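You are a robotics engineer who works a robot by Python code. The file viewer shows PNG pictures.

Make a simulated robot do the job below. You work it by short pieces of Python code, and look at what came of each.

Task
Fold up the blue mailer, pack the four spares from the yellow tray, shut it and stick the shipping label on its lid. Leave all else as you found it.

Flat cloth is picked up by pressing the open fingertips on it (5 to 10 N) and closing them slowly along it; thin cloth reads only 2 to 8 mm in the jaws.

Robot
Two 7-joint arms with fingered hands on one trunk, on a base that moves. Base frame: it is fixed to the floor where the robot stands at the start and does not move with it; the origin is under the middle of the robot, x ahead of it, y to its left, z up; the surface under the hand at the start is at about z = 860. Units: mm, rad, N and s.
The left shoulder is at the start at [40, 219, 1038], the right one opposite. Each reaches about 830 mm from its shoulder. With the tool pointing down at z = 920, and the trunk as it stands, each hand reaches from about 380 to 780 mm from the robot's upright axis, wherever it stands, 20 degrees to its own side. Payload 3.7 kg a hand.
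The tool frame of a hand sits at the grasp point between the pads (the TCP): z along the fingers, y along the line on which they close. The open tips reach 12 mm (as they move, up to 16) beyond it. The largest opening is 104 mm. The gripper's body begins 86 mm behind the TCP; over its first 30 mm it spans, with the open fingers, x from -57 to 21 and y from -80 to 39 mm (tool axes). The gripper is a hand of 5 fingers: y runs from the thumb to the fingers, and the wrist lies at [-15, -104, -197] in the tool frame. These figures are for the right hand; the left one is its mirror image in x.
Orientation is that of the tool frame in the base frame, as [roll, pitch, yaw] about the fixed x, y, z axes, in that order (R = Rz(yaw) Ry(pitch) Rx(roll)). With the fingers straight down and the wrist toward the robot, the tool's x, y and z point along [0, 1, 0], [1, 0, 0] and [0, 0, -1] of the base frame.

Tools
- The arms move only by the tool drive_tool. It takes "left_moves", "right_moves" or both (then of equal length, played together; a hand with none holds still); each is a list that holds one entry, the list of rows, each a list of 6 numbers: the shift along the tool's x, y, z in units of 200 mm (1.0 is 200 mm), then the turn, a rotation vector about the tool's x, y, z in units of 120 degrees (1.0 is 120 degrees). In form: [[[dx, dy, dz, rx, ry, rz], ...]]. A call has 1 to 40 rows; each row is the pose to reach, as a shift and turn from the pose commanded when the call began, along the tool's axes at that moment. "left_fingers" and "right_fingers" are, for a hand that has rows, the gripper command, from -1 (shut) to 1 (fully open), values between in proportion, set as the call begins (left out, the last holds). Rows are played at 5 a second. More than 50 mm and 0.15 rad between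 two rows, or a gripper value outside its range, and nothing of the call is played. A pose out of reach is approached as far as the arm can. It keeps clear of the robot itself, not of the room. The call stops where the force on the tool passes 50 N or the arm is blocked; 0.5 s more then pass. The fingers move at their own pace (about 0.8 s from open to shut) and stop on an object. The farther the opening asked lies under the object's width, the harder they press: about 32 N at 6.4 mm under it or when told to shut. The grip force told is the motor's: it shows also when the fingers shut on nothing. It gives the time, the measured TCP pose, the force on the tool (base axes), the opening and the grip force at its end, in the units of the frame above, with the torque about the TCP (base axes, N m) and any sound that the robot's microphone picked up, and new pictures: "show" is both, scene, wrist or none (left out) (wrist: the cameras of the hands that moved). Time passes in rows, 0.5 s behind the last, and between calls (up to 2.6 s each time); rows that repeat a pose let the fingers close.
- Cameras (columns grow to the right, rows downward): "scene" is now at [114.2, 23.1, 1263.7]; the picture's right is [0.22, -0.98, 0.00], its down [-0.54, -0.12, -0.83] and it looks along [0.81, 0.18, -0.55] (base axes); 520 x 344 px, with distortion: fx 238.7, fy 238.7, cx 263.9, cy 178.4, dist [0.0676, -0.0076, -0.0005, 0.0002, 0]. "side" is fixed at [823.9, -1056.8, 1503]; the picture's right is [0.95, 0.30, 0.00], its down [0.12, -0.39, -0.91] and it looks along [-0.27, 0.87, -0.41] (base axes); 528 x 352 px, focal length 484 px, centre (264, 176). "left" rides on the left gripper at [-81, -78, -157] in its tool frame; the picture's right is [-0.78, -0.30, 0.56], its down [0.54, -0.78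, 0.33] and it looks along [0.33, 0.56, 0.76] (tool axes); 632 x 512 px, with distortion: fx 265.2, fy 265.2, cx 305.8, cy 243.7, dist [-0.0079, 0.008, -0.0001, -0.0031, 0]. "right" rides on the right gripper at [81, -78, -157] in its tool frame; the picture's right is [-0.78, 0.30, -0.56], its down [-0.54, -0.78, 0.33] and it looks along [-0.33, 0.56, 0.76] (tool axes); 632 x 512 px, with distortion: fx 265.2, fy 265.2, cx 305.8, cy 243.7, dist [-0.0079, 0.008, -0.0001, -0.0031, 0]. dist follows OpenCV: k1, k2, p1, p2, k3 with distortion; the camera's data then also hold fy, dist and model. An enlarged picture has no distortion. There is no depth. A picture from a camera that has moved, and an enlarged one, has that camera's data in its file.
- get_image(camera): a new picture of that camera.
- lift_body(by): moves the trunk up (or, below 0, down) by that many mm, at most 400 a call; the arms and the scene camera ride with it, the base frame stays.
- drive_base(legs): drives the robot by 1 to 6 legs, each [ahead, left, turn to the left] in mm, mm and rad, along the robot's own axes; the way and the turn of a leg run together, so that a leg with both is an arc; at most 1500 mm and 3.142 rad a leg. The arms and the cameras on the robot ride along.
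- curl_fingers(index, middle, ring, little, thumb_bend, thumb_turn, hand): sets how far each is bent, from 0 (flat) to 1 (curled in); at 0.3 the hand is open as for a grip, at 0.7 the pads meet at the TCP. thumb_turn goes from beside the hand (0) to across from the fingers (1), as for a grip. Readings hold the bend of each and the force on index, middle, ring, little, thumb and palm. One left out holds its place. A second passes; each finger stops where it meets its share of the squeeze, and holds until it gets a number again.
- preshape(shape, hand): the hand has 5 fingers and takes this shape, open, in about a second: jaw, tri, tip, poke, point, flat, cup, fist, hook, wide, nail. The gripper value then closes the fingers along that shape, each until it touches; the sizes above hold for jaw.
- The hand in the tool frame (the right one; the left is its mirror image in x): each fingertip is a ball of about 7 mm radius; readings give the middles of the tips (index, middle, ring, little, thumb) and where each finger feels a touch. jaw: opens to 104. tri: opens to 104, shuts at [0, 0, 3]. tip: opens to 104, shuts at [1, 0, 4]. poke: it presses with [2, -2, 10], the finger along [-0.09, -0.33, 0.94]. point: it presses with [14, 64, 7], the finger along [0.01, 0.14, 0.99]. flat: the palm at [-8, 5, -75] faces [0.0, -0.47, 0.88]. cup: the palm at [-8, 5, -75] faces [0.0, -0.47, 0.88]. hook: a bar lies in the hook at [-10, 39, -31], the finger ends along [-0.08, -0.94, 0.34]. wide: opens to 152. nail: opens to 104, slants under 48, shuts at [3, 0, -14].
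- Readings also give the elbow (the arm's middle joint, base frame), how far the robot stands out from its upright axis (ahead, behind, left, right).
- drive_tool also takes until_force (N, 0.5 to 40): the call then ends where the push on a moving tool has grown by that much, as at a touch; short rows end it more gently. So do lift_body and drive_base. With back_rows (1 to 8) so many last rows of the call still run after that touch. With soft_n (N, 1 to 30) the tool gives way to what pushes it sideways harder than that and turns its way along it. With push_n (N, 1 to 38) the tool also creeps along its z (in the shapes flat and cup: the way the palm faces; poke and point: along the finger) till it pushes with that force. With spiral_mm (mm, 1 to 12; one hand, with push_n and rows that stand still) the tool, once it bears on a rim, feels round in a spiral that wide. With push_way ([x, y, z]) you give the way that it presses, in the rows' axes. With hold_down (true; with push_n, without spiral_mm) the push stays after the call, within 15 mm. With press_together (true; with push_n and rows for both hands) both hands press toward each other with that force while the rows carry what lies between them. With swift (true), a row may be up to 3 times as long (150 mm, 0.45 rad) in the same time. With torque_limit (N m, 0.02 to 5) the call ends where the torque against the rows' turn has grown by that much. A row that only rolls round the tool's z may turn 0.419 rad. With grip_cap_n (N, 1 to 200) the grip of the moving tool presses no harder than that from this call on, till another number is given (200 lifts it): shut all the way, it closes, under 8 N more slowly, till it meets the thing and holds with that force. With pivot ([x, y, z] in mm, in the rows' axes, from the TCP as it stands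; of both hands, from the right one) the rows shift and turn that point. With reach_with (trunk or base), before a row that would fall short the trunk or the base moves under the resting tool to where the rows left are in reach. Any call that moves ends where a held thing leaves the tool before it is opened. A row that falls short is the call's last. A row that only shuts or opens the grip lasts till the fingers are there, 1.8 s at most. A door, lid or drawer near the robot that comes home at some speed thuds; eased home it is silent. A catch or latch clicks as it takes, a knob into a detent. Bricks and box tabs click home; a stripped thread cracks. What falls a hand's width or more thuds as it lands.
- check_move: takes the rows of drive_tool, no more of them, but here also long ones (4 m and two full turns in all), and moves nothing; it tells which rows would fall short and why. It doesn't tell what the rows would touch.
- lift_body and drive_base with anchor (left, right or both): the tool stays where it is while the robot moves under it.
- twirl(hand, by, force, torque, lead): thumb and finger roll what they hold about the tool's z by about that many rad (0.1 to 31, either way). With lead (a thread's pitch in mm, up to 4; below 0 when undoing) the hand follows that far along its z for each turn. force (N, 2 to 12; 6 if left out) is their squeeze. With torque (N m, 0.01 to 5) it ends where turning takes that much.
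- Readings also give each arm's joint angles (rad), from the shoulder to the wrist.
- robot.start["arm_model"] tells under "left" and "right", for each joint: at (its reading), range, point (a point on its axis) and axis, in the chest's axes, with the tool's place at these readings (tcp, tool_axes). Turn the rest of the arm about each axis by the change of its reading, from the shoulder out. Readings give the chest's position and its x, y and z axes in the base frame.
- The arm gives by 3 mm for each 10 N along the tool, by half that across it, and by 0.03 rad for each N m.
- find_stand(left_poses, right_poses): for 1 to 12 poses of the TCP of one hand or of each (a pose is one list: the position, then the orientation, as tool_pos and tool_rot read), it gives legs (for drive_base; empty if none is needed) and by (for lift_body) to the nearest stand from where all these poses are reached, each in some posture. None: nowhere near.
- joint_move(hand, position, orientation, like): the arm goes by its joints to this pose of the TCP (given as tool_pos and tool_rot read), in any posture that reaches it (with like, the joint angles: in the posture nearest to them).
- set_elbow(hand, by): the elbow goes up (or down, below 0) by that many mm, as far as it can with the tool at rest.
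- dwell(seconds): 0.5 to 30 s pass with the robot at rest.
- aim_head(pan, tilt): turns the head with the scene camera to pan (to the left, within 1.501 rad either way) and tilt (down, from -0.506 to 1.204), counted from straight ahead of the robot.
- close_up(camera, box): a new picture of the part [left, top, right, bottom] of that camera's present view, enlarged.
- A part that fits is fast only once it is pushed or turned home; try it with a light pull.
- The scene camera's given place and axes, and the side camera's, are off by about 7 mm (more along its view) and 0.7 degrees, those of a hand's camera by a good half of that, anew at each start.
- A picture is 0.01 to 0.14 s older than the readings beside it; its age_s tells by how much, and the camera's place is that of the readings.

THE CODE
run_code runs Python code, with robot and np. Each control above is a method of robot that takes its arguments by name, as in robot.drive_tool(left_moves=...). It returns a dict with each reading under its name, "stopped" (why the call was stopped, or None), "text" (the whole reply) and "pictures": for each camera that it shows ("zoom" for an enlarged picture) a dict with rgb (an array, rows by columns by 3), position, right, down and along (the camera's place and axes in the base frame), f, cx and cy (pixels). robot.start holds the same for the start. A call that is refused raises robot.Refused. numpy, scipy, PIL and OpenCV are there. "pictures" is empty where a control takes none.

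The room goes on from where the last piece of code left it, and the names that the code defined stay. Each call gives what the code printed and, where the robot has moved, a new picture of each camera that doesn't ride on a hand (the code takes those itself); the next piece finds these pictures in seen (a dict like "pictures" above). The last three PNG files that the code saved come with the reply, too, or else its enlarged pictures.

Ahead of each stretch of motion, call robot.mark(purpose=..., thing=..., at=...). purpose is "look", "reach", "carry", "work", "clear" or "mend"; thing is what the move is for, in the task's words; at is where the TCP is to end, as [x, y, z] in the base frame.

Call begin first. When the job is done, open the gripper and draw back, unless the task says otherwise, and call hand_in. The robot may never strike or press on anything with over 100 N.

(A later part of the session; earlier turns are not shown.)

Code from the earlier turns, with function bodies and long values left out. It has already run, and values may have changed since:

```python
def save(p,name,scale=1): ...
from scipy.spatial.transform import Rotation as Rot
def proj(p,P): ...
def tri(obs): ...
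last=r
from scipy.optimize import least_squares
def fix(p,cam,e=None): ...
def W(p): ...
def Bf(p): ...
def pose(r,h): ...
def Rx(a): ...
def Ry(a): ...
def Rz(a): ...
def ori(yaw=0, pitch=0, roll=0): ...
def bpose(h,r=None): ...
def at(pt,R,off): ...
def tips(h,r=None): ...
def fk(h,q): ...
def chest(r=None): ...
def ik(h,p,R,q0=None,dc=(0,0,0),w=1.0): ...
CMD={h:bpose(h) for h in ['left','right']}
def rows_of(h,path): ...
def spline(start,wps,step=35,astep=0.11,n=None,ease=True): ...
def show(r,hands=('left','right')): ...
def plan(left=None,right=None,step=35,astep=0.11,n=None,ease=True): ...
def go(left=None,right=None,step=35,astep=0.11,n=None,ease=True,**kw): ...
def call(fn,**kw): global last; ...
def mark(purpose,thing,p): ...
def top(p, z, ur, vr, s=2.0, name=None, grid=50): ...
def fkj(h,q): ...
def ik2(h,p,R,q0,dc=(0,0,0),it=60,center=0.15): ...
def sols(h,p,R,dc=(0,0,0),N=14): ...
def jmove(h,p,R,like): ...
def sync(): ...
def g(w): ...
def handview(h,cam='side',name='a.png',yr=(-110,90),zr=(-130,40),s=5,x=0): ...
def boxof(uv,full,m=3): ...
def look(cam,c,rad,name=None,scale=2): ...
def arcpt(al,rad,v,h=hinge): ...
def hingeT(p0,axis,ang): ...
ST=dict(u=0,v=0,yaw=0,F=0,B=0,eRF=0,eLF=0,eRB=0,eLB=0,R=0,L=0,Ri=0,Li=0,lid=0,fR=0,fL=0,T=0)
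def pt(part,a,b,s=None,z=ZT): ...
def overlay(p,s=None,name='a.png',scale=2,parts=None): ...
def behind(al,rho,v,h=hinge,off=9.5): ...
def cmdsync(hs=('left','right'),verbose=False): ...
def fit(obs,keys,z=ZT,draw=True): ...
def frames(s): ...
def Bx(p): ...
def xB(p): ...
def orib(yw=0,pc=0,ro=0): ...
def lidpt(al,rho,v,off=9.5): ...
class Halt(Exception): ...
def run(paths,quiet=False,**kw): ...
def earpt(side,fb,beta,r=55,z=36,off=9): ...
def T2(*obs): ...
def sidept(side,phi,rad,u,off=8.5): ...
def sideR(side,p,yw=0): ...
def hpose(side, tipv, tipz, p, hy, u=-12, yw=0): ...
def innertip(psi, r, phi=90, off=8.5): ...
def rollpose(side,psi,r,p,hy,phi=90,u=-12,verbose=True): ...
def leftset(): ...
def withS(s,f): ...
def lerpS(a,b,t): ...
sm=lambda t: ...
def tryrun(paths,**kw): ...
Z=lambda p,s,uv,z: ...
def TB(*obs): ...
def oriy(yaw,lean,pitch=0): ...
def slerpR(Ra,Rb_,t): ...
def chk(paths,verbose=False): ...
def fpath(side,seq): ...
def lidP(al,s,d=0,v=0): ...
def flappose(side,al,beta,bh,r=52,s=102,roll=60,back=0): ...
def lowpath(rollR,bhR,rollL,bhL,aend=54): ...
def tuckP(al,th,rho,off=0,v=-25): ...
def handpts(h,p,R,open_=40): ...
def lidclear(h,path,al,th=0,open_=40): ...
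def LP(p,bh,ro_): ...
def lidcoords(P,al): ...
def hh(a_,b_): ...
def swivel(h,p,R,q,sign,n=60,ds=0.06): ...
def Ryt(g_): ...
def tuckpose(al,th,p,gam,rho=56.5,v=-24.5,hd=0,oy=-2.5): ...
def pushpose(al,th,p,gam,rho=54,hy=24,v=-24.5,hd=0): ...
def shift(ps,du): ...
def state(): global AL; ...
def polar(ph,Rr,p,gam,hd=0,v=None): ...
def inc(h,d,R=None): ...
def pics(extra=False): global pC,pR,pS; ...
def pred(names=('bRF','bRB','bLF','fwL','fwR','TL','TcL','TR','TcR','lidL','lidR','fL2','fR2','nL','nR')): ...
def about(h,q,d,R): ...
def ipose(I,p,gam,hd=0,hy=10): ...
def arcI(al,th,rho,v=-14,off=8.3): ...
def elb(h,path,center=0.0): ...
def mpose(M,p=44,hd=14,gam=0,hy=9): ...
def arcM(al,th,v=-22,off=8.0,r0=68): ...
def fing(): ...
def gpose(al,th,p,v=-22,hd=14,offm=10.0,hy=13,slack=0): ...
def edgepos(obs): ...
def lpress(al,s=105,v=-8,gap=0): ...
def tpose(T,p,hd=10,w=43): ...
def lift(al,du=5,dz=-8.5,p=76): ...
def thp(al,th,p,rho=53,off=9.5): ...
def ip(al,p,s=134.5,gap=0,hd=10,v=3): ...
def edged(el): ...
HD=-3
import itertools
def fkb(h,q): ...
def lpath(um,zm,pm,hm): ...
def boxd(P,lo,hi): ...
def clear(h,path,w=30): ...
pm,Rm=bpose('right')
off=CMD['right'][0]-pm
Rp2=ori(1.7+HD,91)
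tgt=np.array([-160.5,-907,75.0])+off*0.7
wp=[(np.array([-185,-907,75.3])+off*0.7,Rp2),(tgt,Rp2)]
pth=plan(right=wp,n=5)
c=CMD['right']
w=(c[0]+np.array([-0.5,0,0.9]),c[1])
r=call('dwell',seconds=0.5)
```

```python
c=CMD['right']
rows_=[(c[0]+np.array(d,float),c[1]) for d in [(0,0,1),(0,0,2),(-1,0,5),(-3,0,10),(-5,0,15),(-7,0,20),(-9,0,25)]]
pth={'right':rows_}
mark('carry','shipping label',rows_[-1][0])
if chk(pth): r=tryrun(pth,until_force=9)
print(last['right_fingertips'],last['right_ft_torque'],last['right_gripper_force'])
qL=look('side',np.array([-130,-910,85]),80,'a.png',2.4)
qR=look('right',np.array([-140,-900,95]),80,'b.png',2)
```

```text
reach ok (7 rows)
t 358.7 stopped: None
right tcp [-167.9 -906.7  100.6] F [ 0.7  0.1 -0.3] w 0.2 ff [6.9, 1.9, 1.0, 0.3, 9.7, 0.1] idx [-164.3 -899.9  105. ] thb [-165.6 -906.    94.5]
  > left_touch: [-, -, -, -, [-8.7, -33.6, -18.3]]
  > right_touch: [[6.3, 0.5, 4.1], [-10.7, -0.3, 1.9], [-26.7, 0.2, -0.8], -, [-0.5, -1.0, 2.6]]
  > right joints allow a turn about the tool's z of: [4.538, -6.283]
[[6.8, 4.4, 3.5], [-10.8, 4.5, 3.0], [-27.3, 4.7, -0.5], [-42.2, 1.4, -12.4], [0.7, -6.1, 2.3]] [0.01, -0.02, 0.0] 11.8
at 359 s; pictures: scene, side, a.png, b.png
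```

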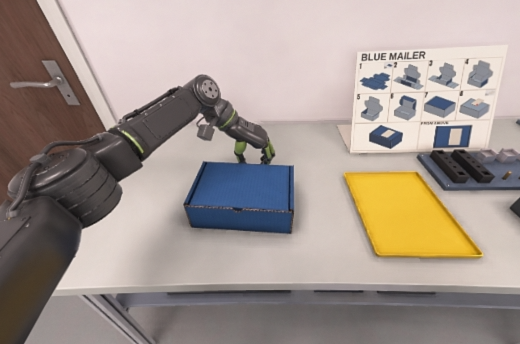

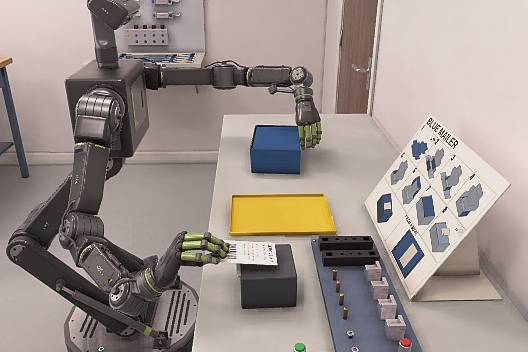

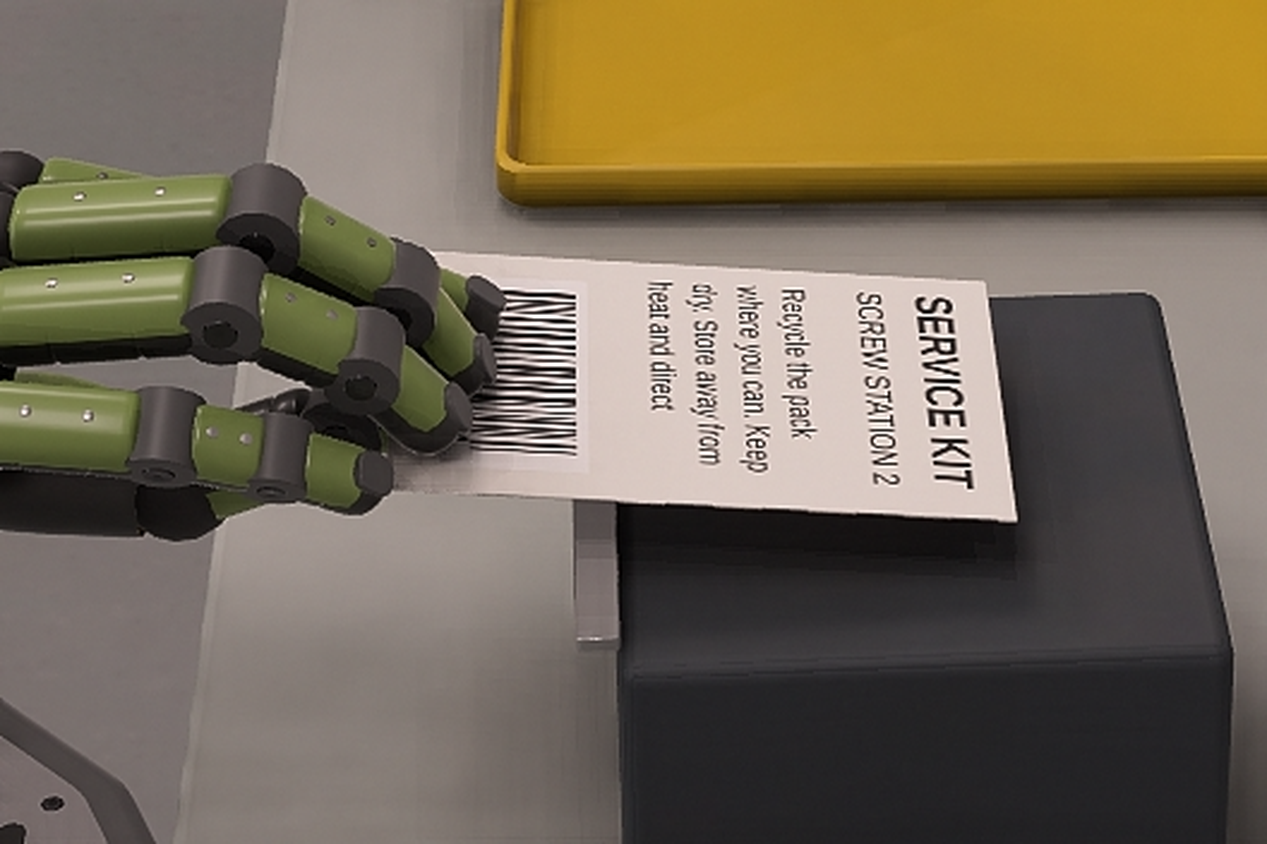

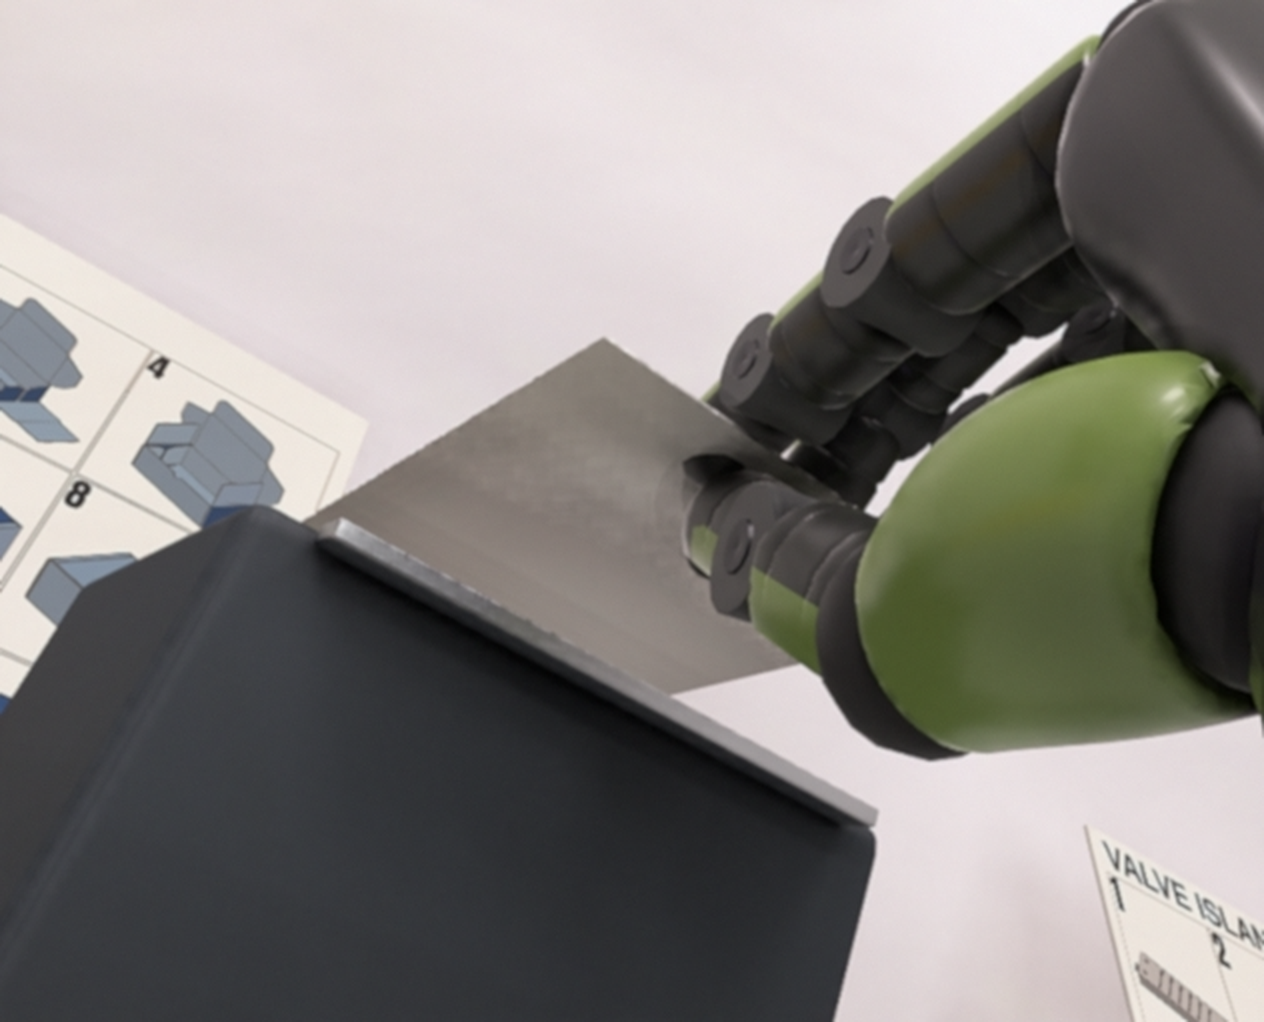

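```python
pm,Rm=bpose('right')
# label pose in the tool frame from side and hand cameras
def labres(x):
    Rl=Rot.from_rotvec(x[3:]).as_matrix(); C=lambda a,b: x[:3]+Rl@np.array([a,b,0.])
    o=[]
    for p,s,P,uv in [(qL,2.4,C(57.5,38.2),(985,281)),(qL,2.4,C(57.5,-38.2),(1017,521)),(qR,2,C(-57.5,38.2),(604,338))]:
        o+=list((proj(p,W(P))[0]-((np.array(uv)+.5)/s-.5))*np.linalg.norm(W(P)-p['position'])/p['f'])
    for p,s,A_,B_,uvs in [(qL,2.4,C(-57.5,38.2),C(57.5,38.2),[(440,252)]),(qL,2.4,C(-57.5,-38.2),C(57.5,-38.2),[(400,491)]),(qR,2,C(-57.5,38.2),C(57.5,38.2),[(320,513)]),(qR,2,C(-57.5,38.2),C(-57.5,-38.2),[(700,402)]),(qR,2,C(-57.5,-38.2),C(57.5,-38.2),[(680,693),(795,665)])]:
        a=proj(p,W(A_))[0]; b=proj(p,W(B_))[0]; d=(b-a)/np.linalg.norm(b-a)
        for uv in uvs:
            e=(np.array(uv)+.5)/s-.5-a; o.append((e[0]*d[1]-e[1]*d[0])*np.linalg.norm(W(A_)-p['position'])/p['f'])
    o.append((tips('right')[4]+tips('right')[0])@Rl[:,2]/2-x[:3]@Rl[:,2])
    return np.array(o)
s=least_squares(labres,[-120,-909,95,0,0.1,0.03]); print(s.x[:3].round(1),np.degrees(s.x[3:]).round(1),np.abs(s.fun).max().round(2))
Rl=Rot.from_rotvec(s.x[3:]).as_matrix(); LT=Rm.T@(s.x[:3]-pm); LR=Rm.T@Rl; print(LT.round(1),LR.round(3))
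LCt=np.array([LT+LR@np.array([a,b,0]) for a,b in [(57.5,38.2),(57.5,-38.2),(-57.5,-38.2),(-57.5,38.2)]]); print(LCt.round(1))
def labpose(far,tilt,v=-20,yaw=0):
    Rw=Rz(ST['yaw']+yaw)@Ry(tilt); R=Rw@LR.T; return (Bx([far[0],v,far[1]])-R@(LT+LR@np.array([57.5,0,0])),R)
hov=labpose((55,102),18); print(xB(hov[0]),hov[1].round(2))
def rpath(um,zm,pm_,hm):
    return [(np.array([-172,-850,128.]),ori(-1,86)),(np.array([um*.4-115,-720,zm-4]),ori((hm-1)/2,(pm_+89)/2-3)),(np.array([um,-490,zm]),ori(hm,pm_)),(np.array([um*.5-35,-330,zm-2]),ori((hm-8)/2,(79+pm_)/2)),hov]
for um,zm,pm_,hm in itertools.product((-70,-40),(160,),(55,67,79),(-15,0,15)):
    pth=plan(right=rpath(um,zm,pm_,hm)+[labpose((55,78),18)],step=36)
    r=robot.check_move(right_moves=[rows_of('right',pth['right'])]); ok='every row is in reach' in r['text']
    print((um,zm,pm_,hm),len(pth['right']),'OK' if ok else r['text'][27:200].replace('\n',' '))
```

```text
[-118.9 -909.7   94.4] [1.2 4.6 0.5] 1.53
[-2.1 -6.3 49.1] [[ 0.   1.  -0. ]
 [-0.1  0.   1. ]
 [ 1.  -0.   0.1]]
[[ 37.9 -10.2 105.3]
 [-38.5 -11.7 107.5]
 [-42.   -2.4  -7.1]
 [ 34.4  -0.8  -9.3]]
[-46.  -16.4 137.1] [[ 0.1  0.2  1. ]
 [ 1.  -0.  -0.1]
 [-0.   1.  -0.2]]
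(-70, 160, 55, -15) 22 OK
(-70, 160, 55, 0) 22 OK
(-70, 160, 55, 15) 22 OK
(-70, 160, 67, -15) 22 OK
(-70, 160, 67, 0) 22 OK
(-70, 160, 67, 15) 22 OK
(-70, 160, 79, -15) 22 OK
(-70, 160, 79, 0) 22 OK
(-70, 160, 79, 15) 22 OK
(-40, 160, 55, -15) 22 OK
(-40, 160, 55, 0) 22 OK
(-40, 160, 55, 15) 22 OK
(-40, 160, 67, -15) 22 OK
(-40, 160, 67, 0) 22 OK
(-40, 160, 67, 15) 22 OK
(-40, 160, 79, -15) 22 OK
(-40, 160, 79, 0) 22 OK
(-40, 160, 79, 15) 22 OK
at 359 s; pictures: scene, side
```

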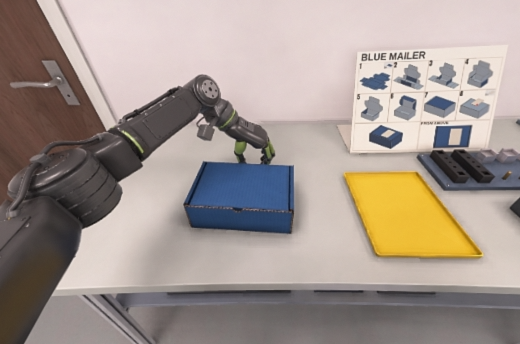

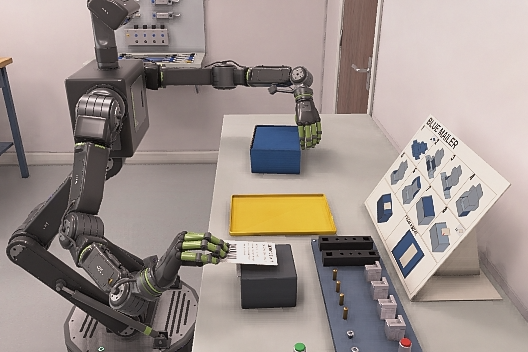

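```python
RL0=orib(-84,0)
wp=rpath(-70,155,75,0); pr=spline(CMD['right'],wp,step=36); n=len(pr)
nl=7
pl=[CMD['left']]*(n-nl-3)+spline(CMD['left'],[inc('left',[5,0,30]),(Bx([76,-20,135]),RL0)],n=nl); pl+=[pl[-1]]*3
pth={'left':pl,'right':pr}
q=np.array(last['right_joint angles']); o=[]
for P,R in pr+spline(pr[-1],[labpose((55,80),18)],n=2):
    q,e,el,mg=ik2('right',P,R,q,center=0.0,it=25); o.append((edged(el),edged(P+R@np.array([-15,-104,-197])),round(e)))
print(o,q.round(2),el.round(0))
print(clear('right',pr,0))
print([ (int(boxd(np.array([xB(P+R@c) for c in LCt]),[-82,-118,0],[79,118,86]).min()),int(min((P+R@c)[2] for c in LCt))) for P,R in pr])
mark('carry','shipping label',hov[0])
if chk(pth): r=tryrun(pth)
print(last['right_joint angles'],Bf(np.array(last['right_elbow'])),last['right_fingertips'])
pS=look('side',Bx([0,-20,100]),100,'a.png',2.4)
pC=look('scene',Bx([0,-10,95]),125,'b.png',2.4)
pL=fix(robot.get_image(camera='left')['pictures']['left'],'left'); save(pL,'c.png',2)
```

```text
[(337, 151, 0), (357, 158, 0), (373, 163, 0), (385, 164, 0), (393, 164, 0), (399, 162, 0), (400, 158, 0), (391, 149, 0), (376, 140, 0), (355, 131, 0), (332, 125, 0), (311, 124, 0), (298, 123, 0), (291, 121, 0), (289, 119, 0), (293, 117, 0), (300, 116, 0), (302, 114, 0), (298, 110, 0), (289, 105, 0), (280, 101, 0), (279, 92, 0), (278, 84, 0)] [ 0.  -0.3 -0.7  1.8 -1.9 -0.7  1.3] [-498. -370.  -49.]
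[('label', 24), ('label', 34), ('disp', 50), ('disp', 66), ('disp', 82), ('bench', 91), ('bench', 91), ('bench', 88), ('bench', 84), ('bench', 76), ('bench', 70), ('bench', 68), ('bench', 68), ('bench', 66), ('bench', 64), ('mailer', 46), ('mailer', 36), ('mailer', 36), ('mailer', 35), ('mailer', 31), ('mailer', 26)]
[(528, 100), (503, 107), (477, 111), (448, 115), (416, 118), (381, 119), (345, 119), (307, 118), (268, 118), (228, 118), (188, 117), (148, 116), (111, 116), (76, 116), (47, 117), (33, 117), (33, 117), (30, 115), (25, 111), (20, 106), (16, 102)]
reach ok (21 rows)
t 364.1 stopped: None
left tcp [  58.  -228.6  135.2] F [-1.1  0.1 -1. ] w 31.0 ff [0.1, 0.1, 0.0, 0.0, 0.0, 0.1] idx [  51.7 -250.3  131.2] thb [  58.  -205.4  132.4]
right tcp [ -64.8 -214.8  135.5] F [ 0.7 -0.6  1.6] w 0.2 ff [7.1, 1.5, 0.6, 0.0, 9.1, 0.0] idx [ -59.2 -210.5  138.7] thb [ -64.7 -214.8  128.6]
  > right_touch: [[4.8, 0.1, 4.3], [-9.7, -0.5, 3.3], [-26.5, -1.0, -0.9], -, [0.1, -0.5, 2.7]]
  > left joints allow a turn about the tool's z of: [0.0, -2.793]
  > right joints allow a turn about the tool's z of: [0.175, -3.84]
[0.335, -0.035, -1.004, 1.894, -1.484, -1.087, 1.145] [-405.1 -445.4  -47.1] [[4.8, 4.5, 4.1], [-10.5, 5.2, 3.1], [-27.3, 4.7, -0.5], [-42.2, 1.4, -12.4], [0.2, -6.7, 1.8]]
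at 364 s; pictures: scene, side, a.png, b.png, c.png
```

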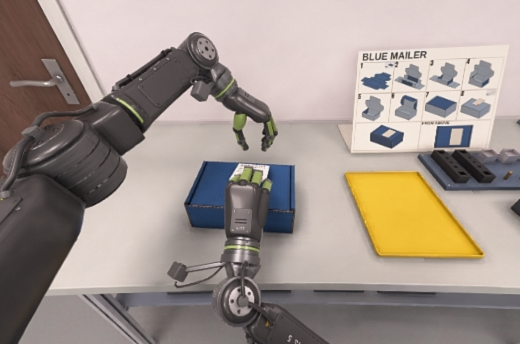

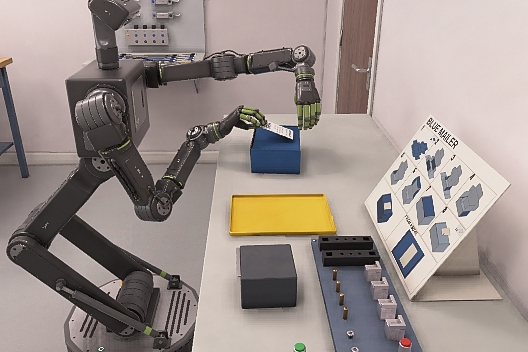

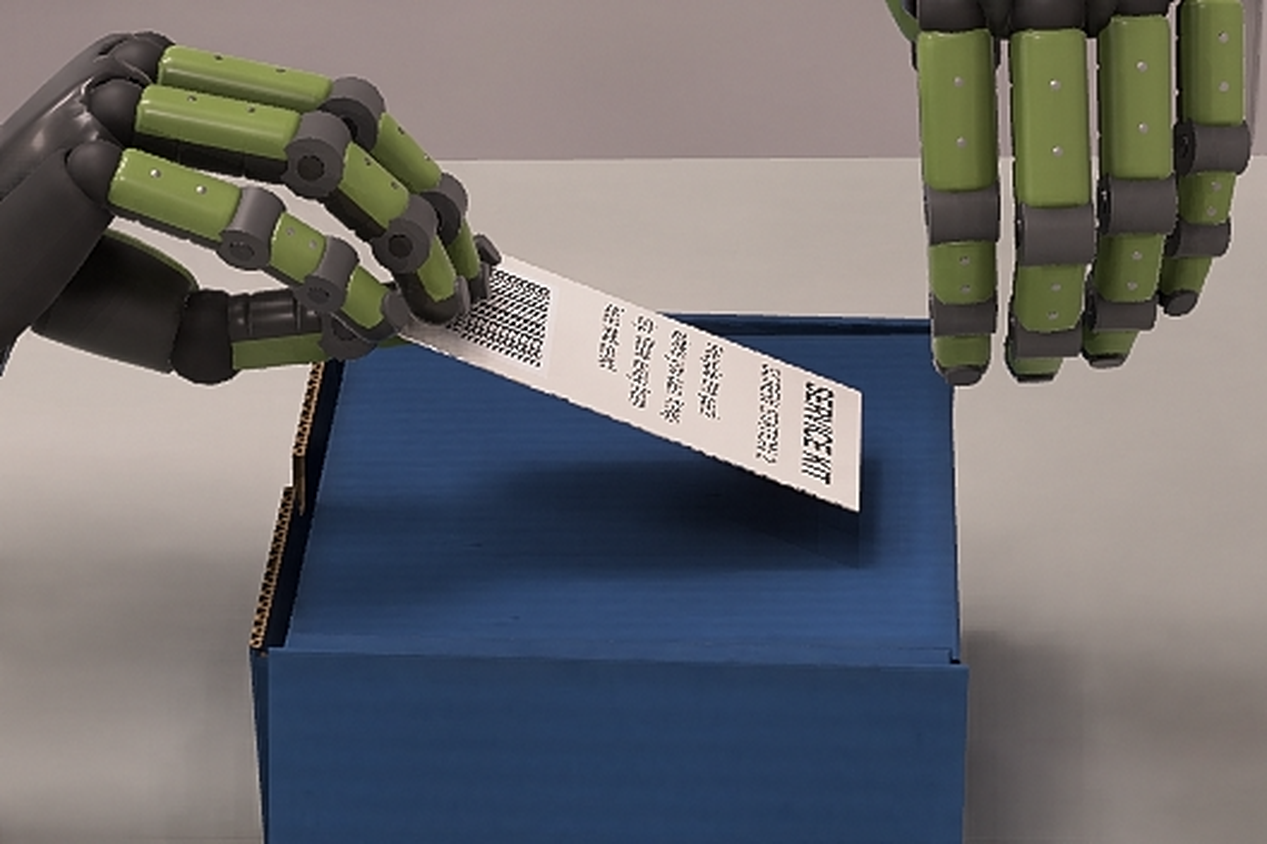

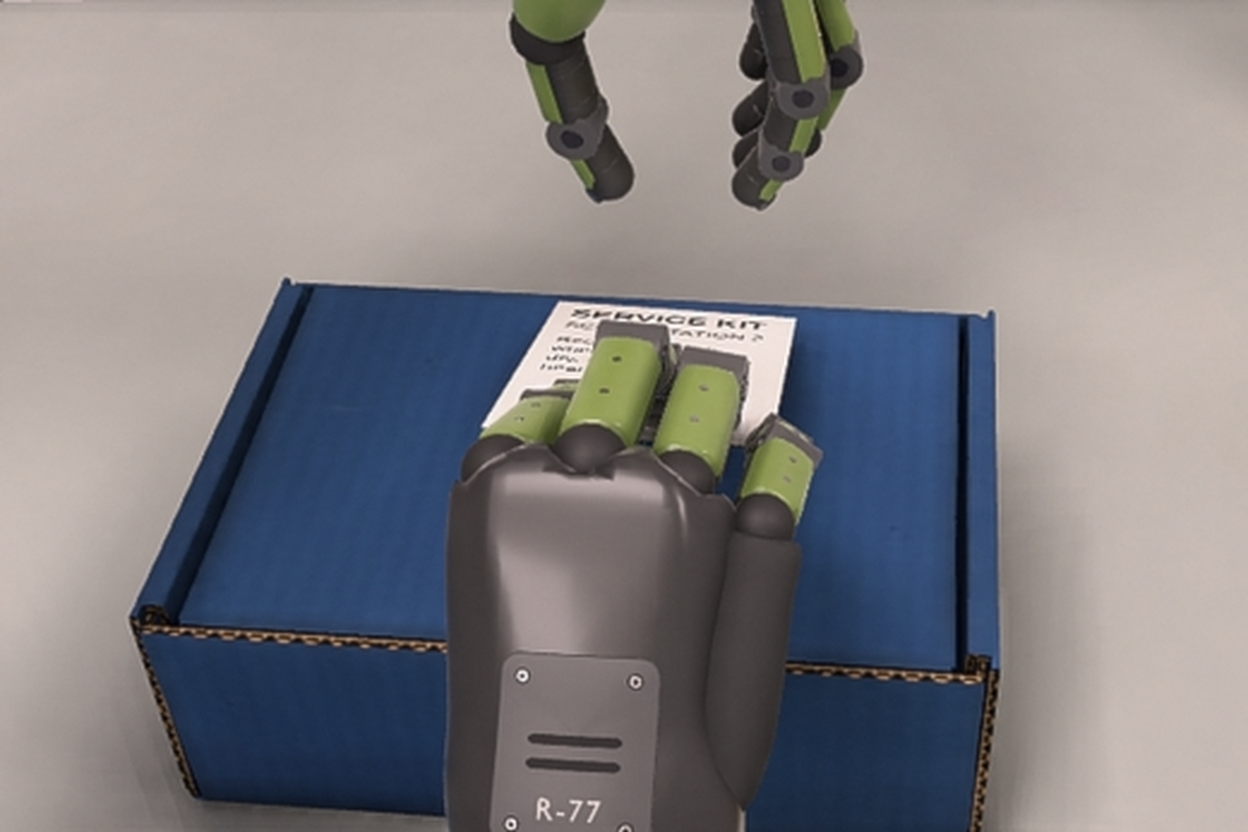

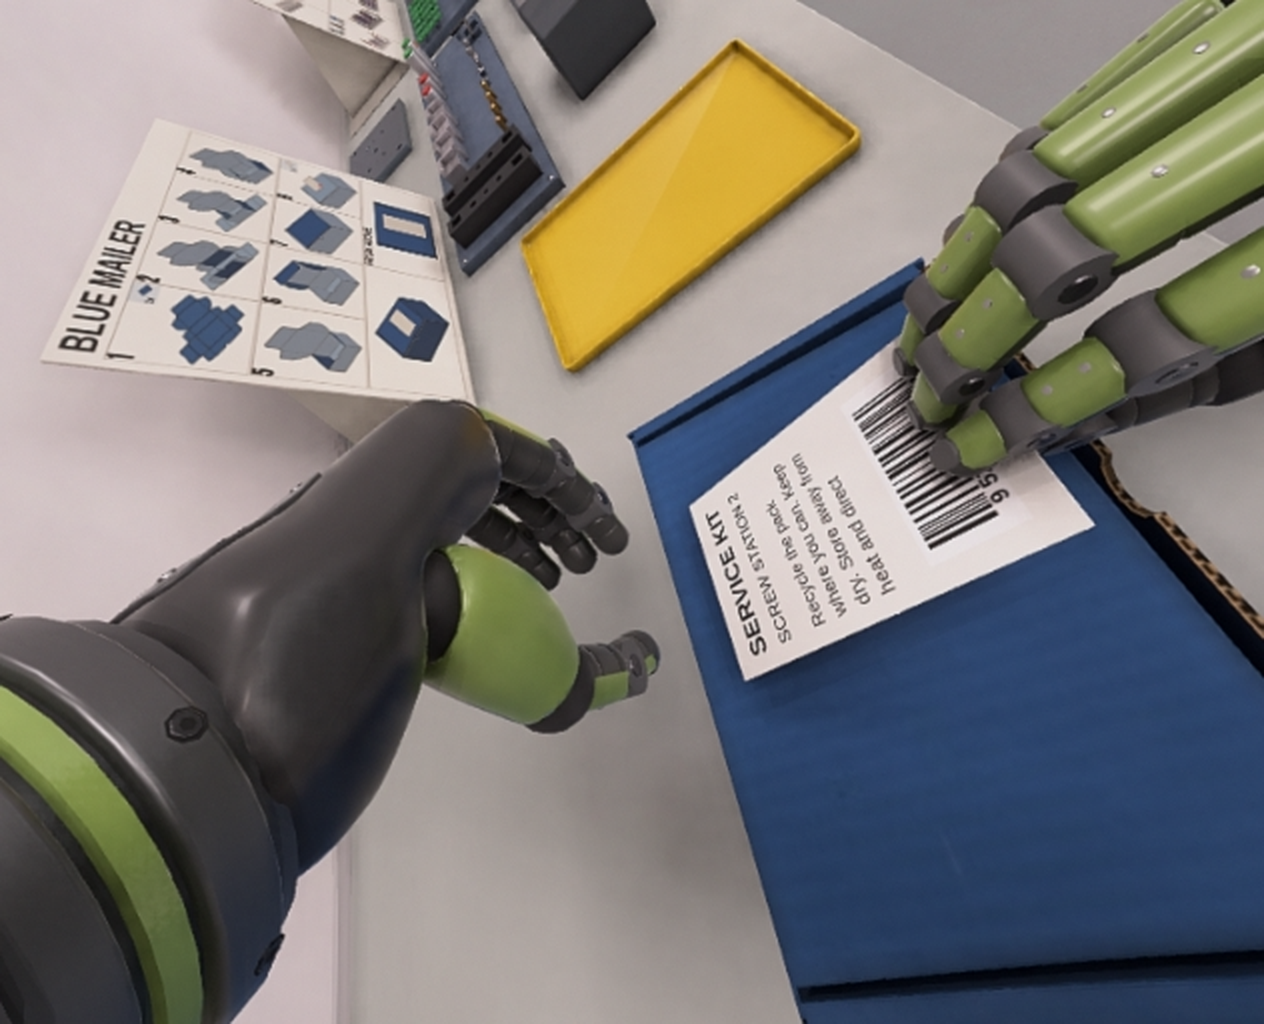

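```python
FL=T2((pS,2.4,(861,392)),(pC,2.4,(559,301)),(pL,2,(746,680))); FR=T2((pS,2.4,(859,511)),(pC,2.4,(796,318)),(pL,2,(690,504))); NL=T2((pC,2.4,(482,428)),(pL,2,(1096,526)))
print(FL,FR,NL)
print('lid back right',T2((pC,2.4,(959,316)),(pL,2,(637,446))),'lid back left',T2((pC,2.4,(314,286)),(pL,2,(800,988))))
print('lid front left',T2((pC,2.4,(178,621)),(pS,2.4,(346,338))), 'wall back right',T2((pC,2.4,(992,312)),(pL,2,(629,436)),(pS,2.4,(968,666))),'front right',T2((pC,2.4,(997,677)),(pS,2.4,(251,648))))
print('lid front',[xB(Z(pC,2.4,uv,80.5)).round(1) for uv in [(178,621),(953,667)]],[xB(Z(pS,2.4,uv,80.5)).round(1) for uv in [(346,338),(289,634)]])
pm,Rm=bpose('right'); print([xB(pm+Rm@c).round(1) for c in LCt])
```

```text
(array([51.3, 20.1, 97.9]), array([0.1, 0.4, 0.4])) (array([ 51.1, -56.4,  96. ]), array([0.4, 0.2, 0.5])) (array([-55.2,  19.6, 137.4]), array([0.6, 0.6]))
lid back right (array([  72.2, -108.5,   83.9]), array([0.1, 0.1])) lid back left (array([ 70.4, 107.8,  84.4]), array([0.4, 0.4]))
lid front left (array([-78.7, 106. ,  79.3]), array([0.9, 0.9])) wall back right (array([  76.2, -118.8,   82.8]), array([0.5, 0.7, 0.5])) front right (array([ -83.3, -120.1,   83.5]), array([0.5, 0.5]))
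lid front [array([-78.6, 106. ,  80.5]), array([ -77.5, -108.5,   80.5])] [array([-78.9, 100.4,  80.5]), array([ -76.4, -104.4,   80.5])]
[array([53.7, 18.2, 99.2]), array([ 54.1, -58.2,  99.6]), array([-54.9, -58.7, 136.2]), array([-55.3,  17.7, 135.8])]
at 364 s; pictures: none, as the robot has not moved
```

```python
pm,Rm=bpose('right'); far=Bx([51.2,-18.2,97]); qf=Rm.T@(far-pm)
Rn=Rz(ST['yaw'])@Ry(-2.3)@Rx(-1.0)@Rz(-ST['yaw'])@CMD['right'][1]
wr=[about('right',qf,[2.3,-2,-14],Rn)]
wl=[(Bx([50,-20.5,118]),RL0),(Bx([45,-20.5,105]),RL0)]
pth=plan(left=wl,right=wr,n=5)
print(xB(wr[0][0]),clear('right',pth['right'],0)[-1],edged(wr[0][0]+wr[0][1]@np.array([-15,-104,-197])))
mark('carry','shipping label',wr[0][0])
if chk(pth): r=tryrun(pth)
if r is not None:
    mark('work','shipping label',Bx([45,-20.5,100]))
    c=CMD['left']; r=tryrun({'left':[c]*4},push_n=3,hold_down=True)
pS=look('side',Bx([0,-20,100]),100,'a.png',2.4)
pC=look('scene',Bx([0,-10,95]),125,'b.png',2.4)
pL=fix(robot.get_image(camera='left')['pictures']['left'],'left'); save(pL,'c.png',2)
print([xB(t).round(1) for t in tips('left')],[xB(t).round(1) for t in tips('right')])
```

```text
[-45.1 -17.7 119.1] ('mailer', 7) 79
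reach ok (5 rows)
t 365.5 stopped: None
left tcp [  25.1 -226.2  104.9] F [0.  0.1 0.8] w 31.0 ff [0.1, 0.0, 0.0, 0.0, 0.0, 0.1] idx [  18.8 -247.9  100.9] thb [  25.1 -203.   102.1]
right tcp [ -66.1 -215.3  118.5] F [ 0.5 -0.1 -0.3] w 0.2 ff [7.1, 1.5, 0.6, 0.1, 9.2, 0.0] idx [ -60.7 -210.9  121.9] thb [ -65.7 -215.4  111.6]
  > right_touch: [[4.5, 0.2, 4.4], [-9.6, -1.1, 3.1], [-27.3, -1.4, -1.6], -, [0.0, -0.6, 2.9]]
  > left joints allow a turn about the tool's z of: [0.349, -3.142]
  > right joints allow a turn about the tool's z of: [0.349, -4.363]
t 366.7 stopped: None
left tcp [  26.9 -226.2  100.9] F [-0.7  1.2  2.1] w 31.2 ff [0.0, 0.0, 0.0, 0.1, 2.1, 0.1] idx [  20.6 -248.    96.9] thb [  28.  -203.5   97.6]
  > left_mean force: [0.05, -0.24, 0.59]
  > left_still pressing with: 3
  > left_touch: [-, -, -, -, [-3.9, -26.7, 11.9]]
  > right_mean force: [0.17, -0.25, -0.06]
  > right_touch: [[4.7, -0.3, 3.6], [-9.8, -0.8, 2.8], [-27.1, -0.8, -0.6], -, [0.5, -1.1, 3.1]]
  > left joints allow a turn about the tool's z of: [0.349, -3.142]
[array([ 41.4, -41.8,  96.9]), array([ 59.2, -41.8,  96.9]), array([ 74.7, -38.4, 100.7]), array([ 90.8, -38.4, 114. ]), array([44.6,  3.1, 97.6])] [array([-43. , -12.7, 121.8]), array([-44.1, -27.9, 123.3]), array([-48. , -44.6, 124.3]), array([-60.5, -59.4, 124.1]), array([-47.6, -17.7, 111.5])]
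at 367 s; pictures: scene, side, a.png, b.png, c.png
```

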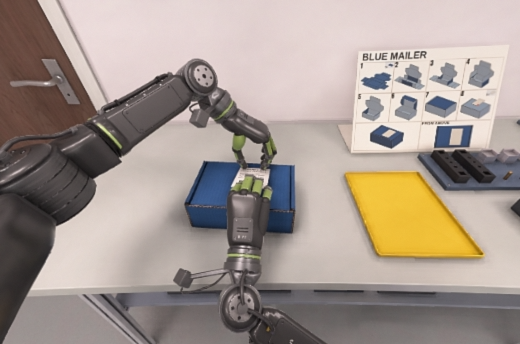

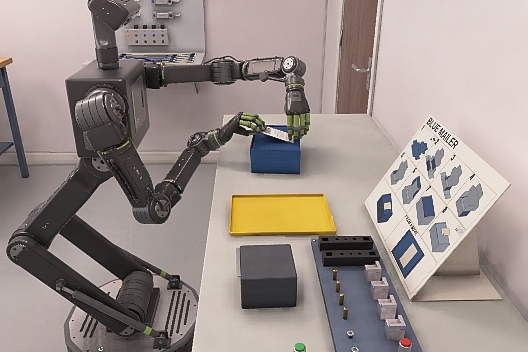

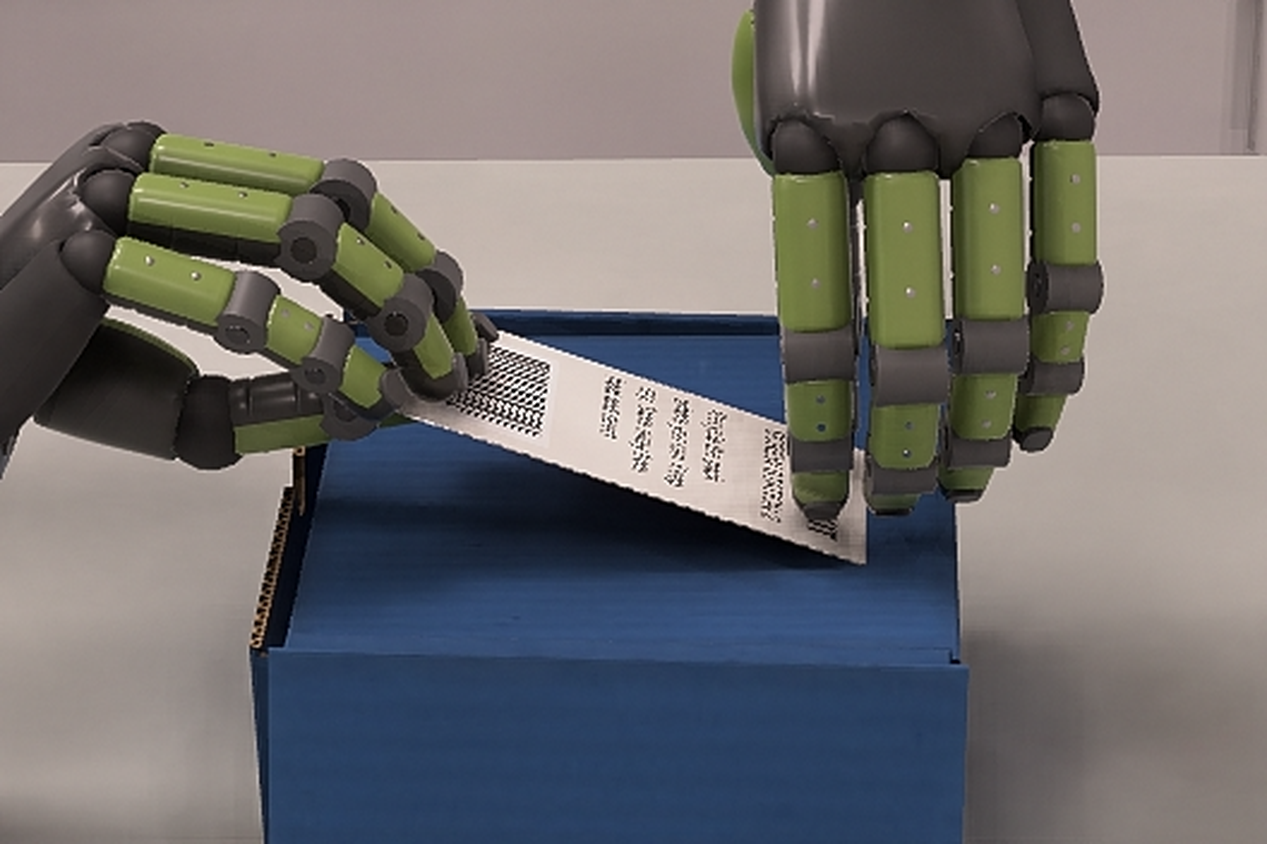

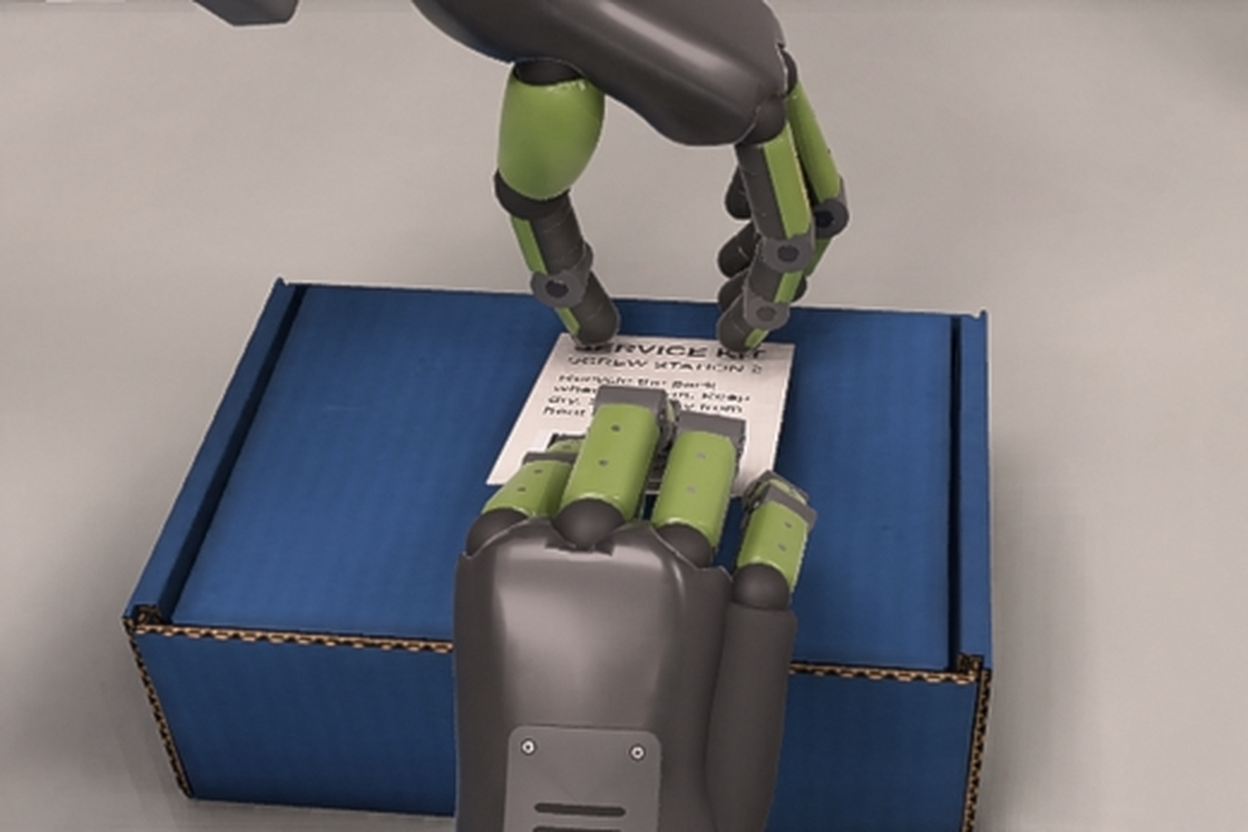

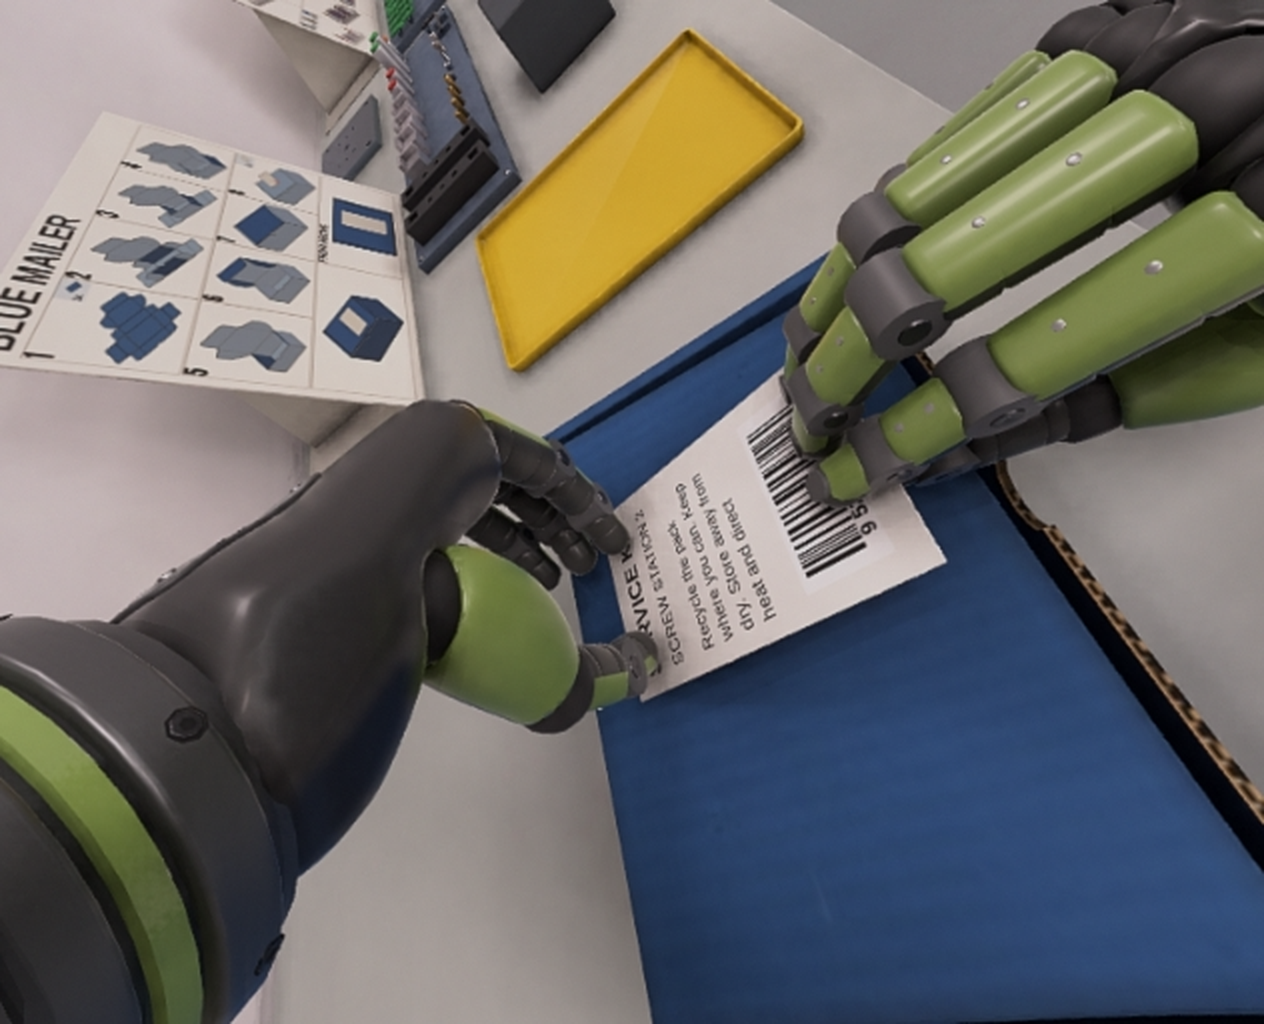

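```python
pr=[inc('right',[0,0,1]),inc('right',[0,0,2]),inc('right',[-3,0,2]),inc('right',[-9,0,2]),inc('right',[-17,0,2]),inc('right',[-28,0,2]),inc('right',[-42,0,3]),inc('right',[-52,0,4])]
pth={'right':pr}
mark('clear','shipping label',pr[-1][0])
if chk(pth): r=tryrun(pth,right_fingers=g(9))
show(last,('left',))
pS=look('side',Bx([0,-20,100]),100,'a.png',2.4)
pC=look('scene',Bx([0,-10,95]),125,'b.png',2.4)
pL=fix(robot.get_image(camera='left')['pictures']['left'],'left'); save(pL,'c.png',2)
print([xB(t).round(1) for t in tips('left')])
```

```text
reach ok (8 rows)
t 368.8 stopped: None
right tcp [-116.9 -211.1  121.3] F [-0.7 -0.2 -0.6] w 10.3 ff [0.1, 0.0, 0.0, 0.0, 0.1, 0.0] idx [-110.2 -205.7  131.7] thb [-116.9 -211.5  108.6]
  > left_still pressing with: 3
  > right joints allow a turn about the tool's z of: [0.349, -4.189]
t 368.8 stopped: None
left tcp [  26.6 -226.1   98.1] F [-0.2 -0.3  0.2] w 31.2 ff [0.0, 0.0, 0.0, 0.1, 0.0, 0.0] idx [  20.3 -247.9   94.1] thb [  26.3 -203.1   95.4]
  > left_still pressing with: 3
  > right joints allow a turn about the tool's z of: [0.349, -4.189]
[array([ 41.1, -41.8,  94.1]), array([ 58.9, -41.7,  94.1]), array([ 74.4, -38.3,  97.8]), array([ 90.5, -38.3, 111.1]), array([42.9,  3.4, 95.4])]
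at 369 s; pictures: scene, side, a.png, b.png, c.png
```

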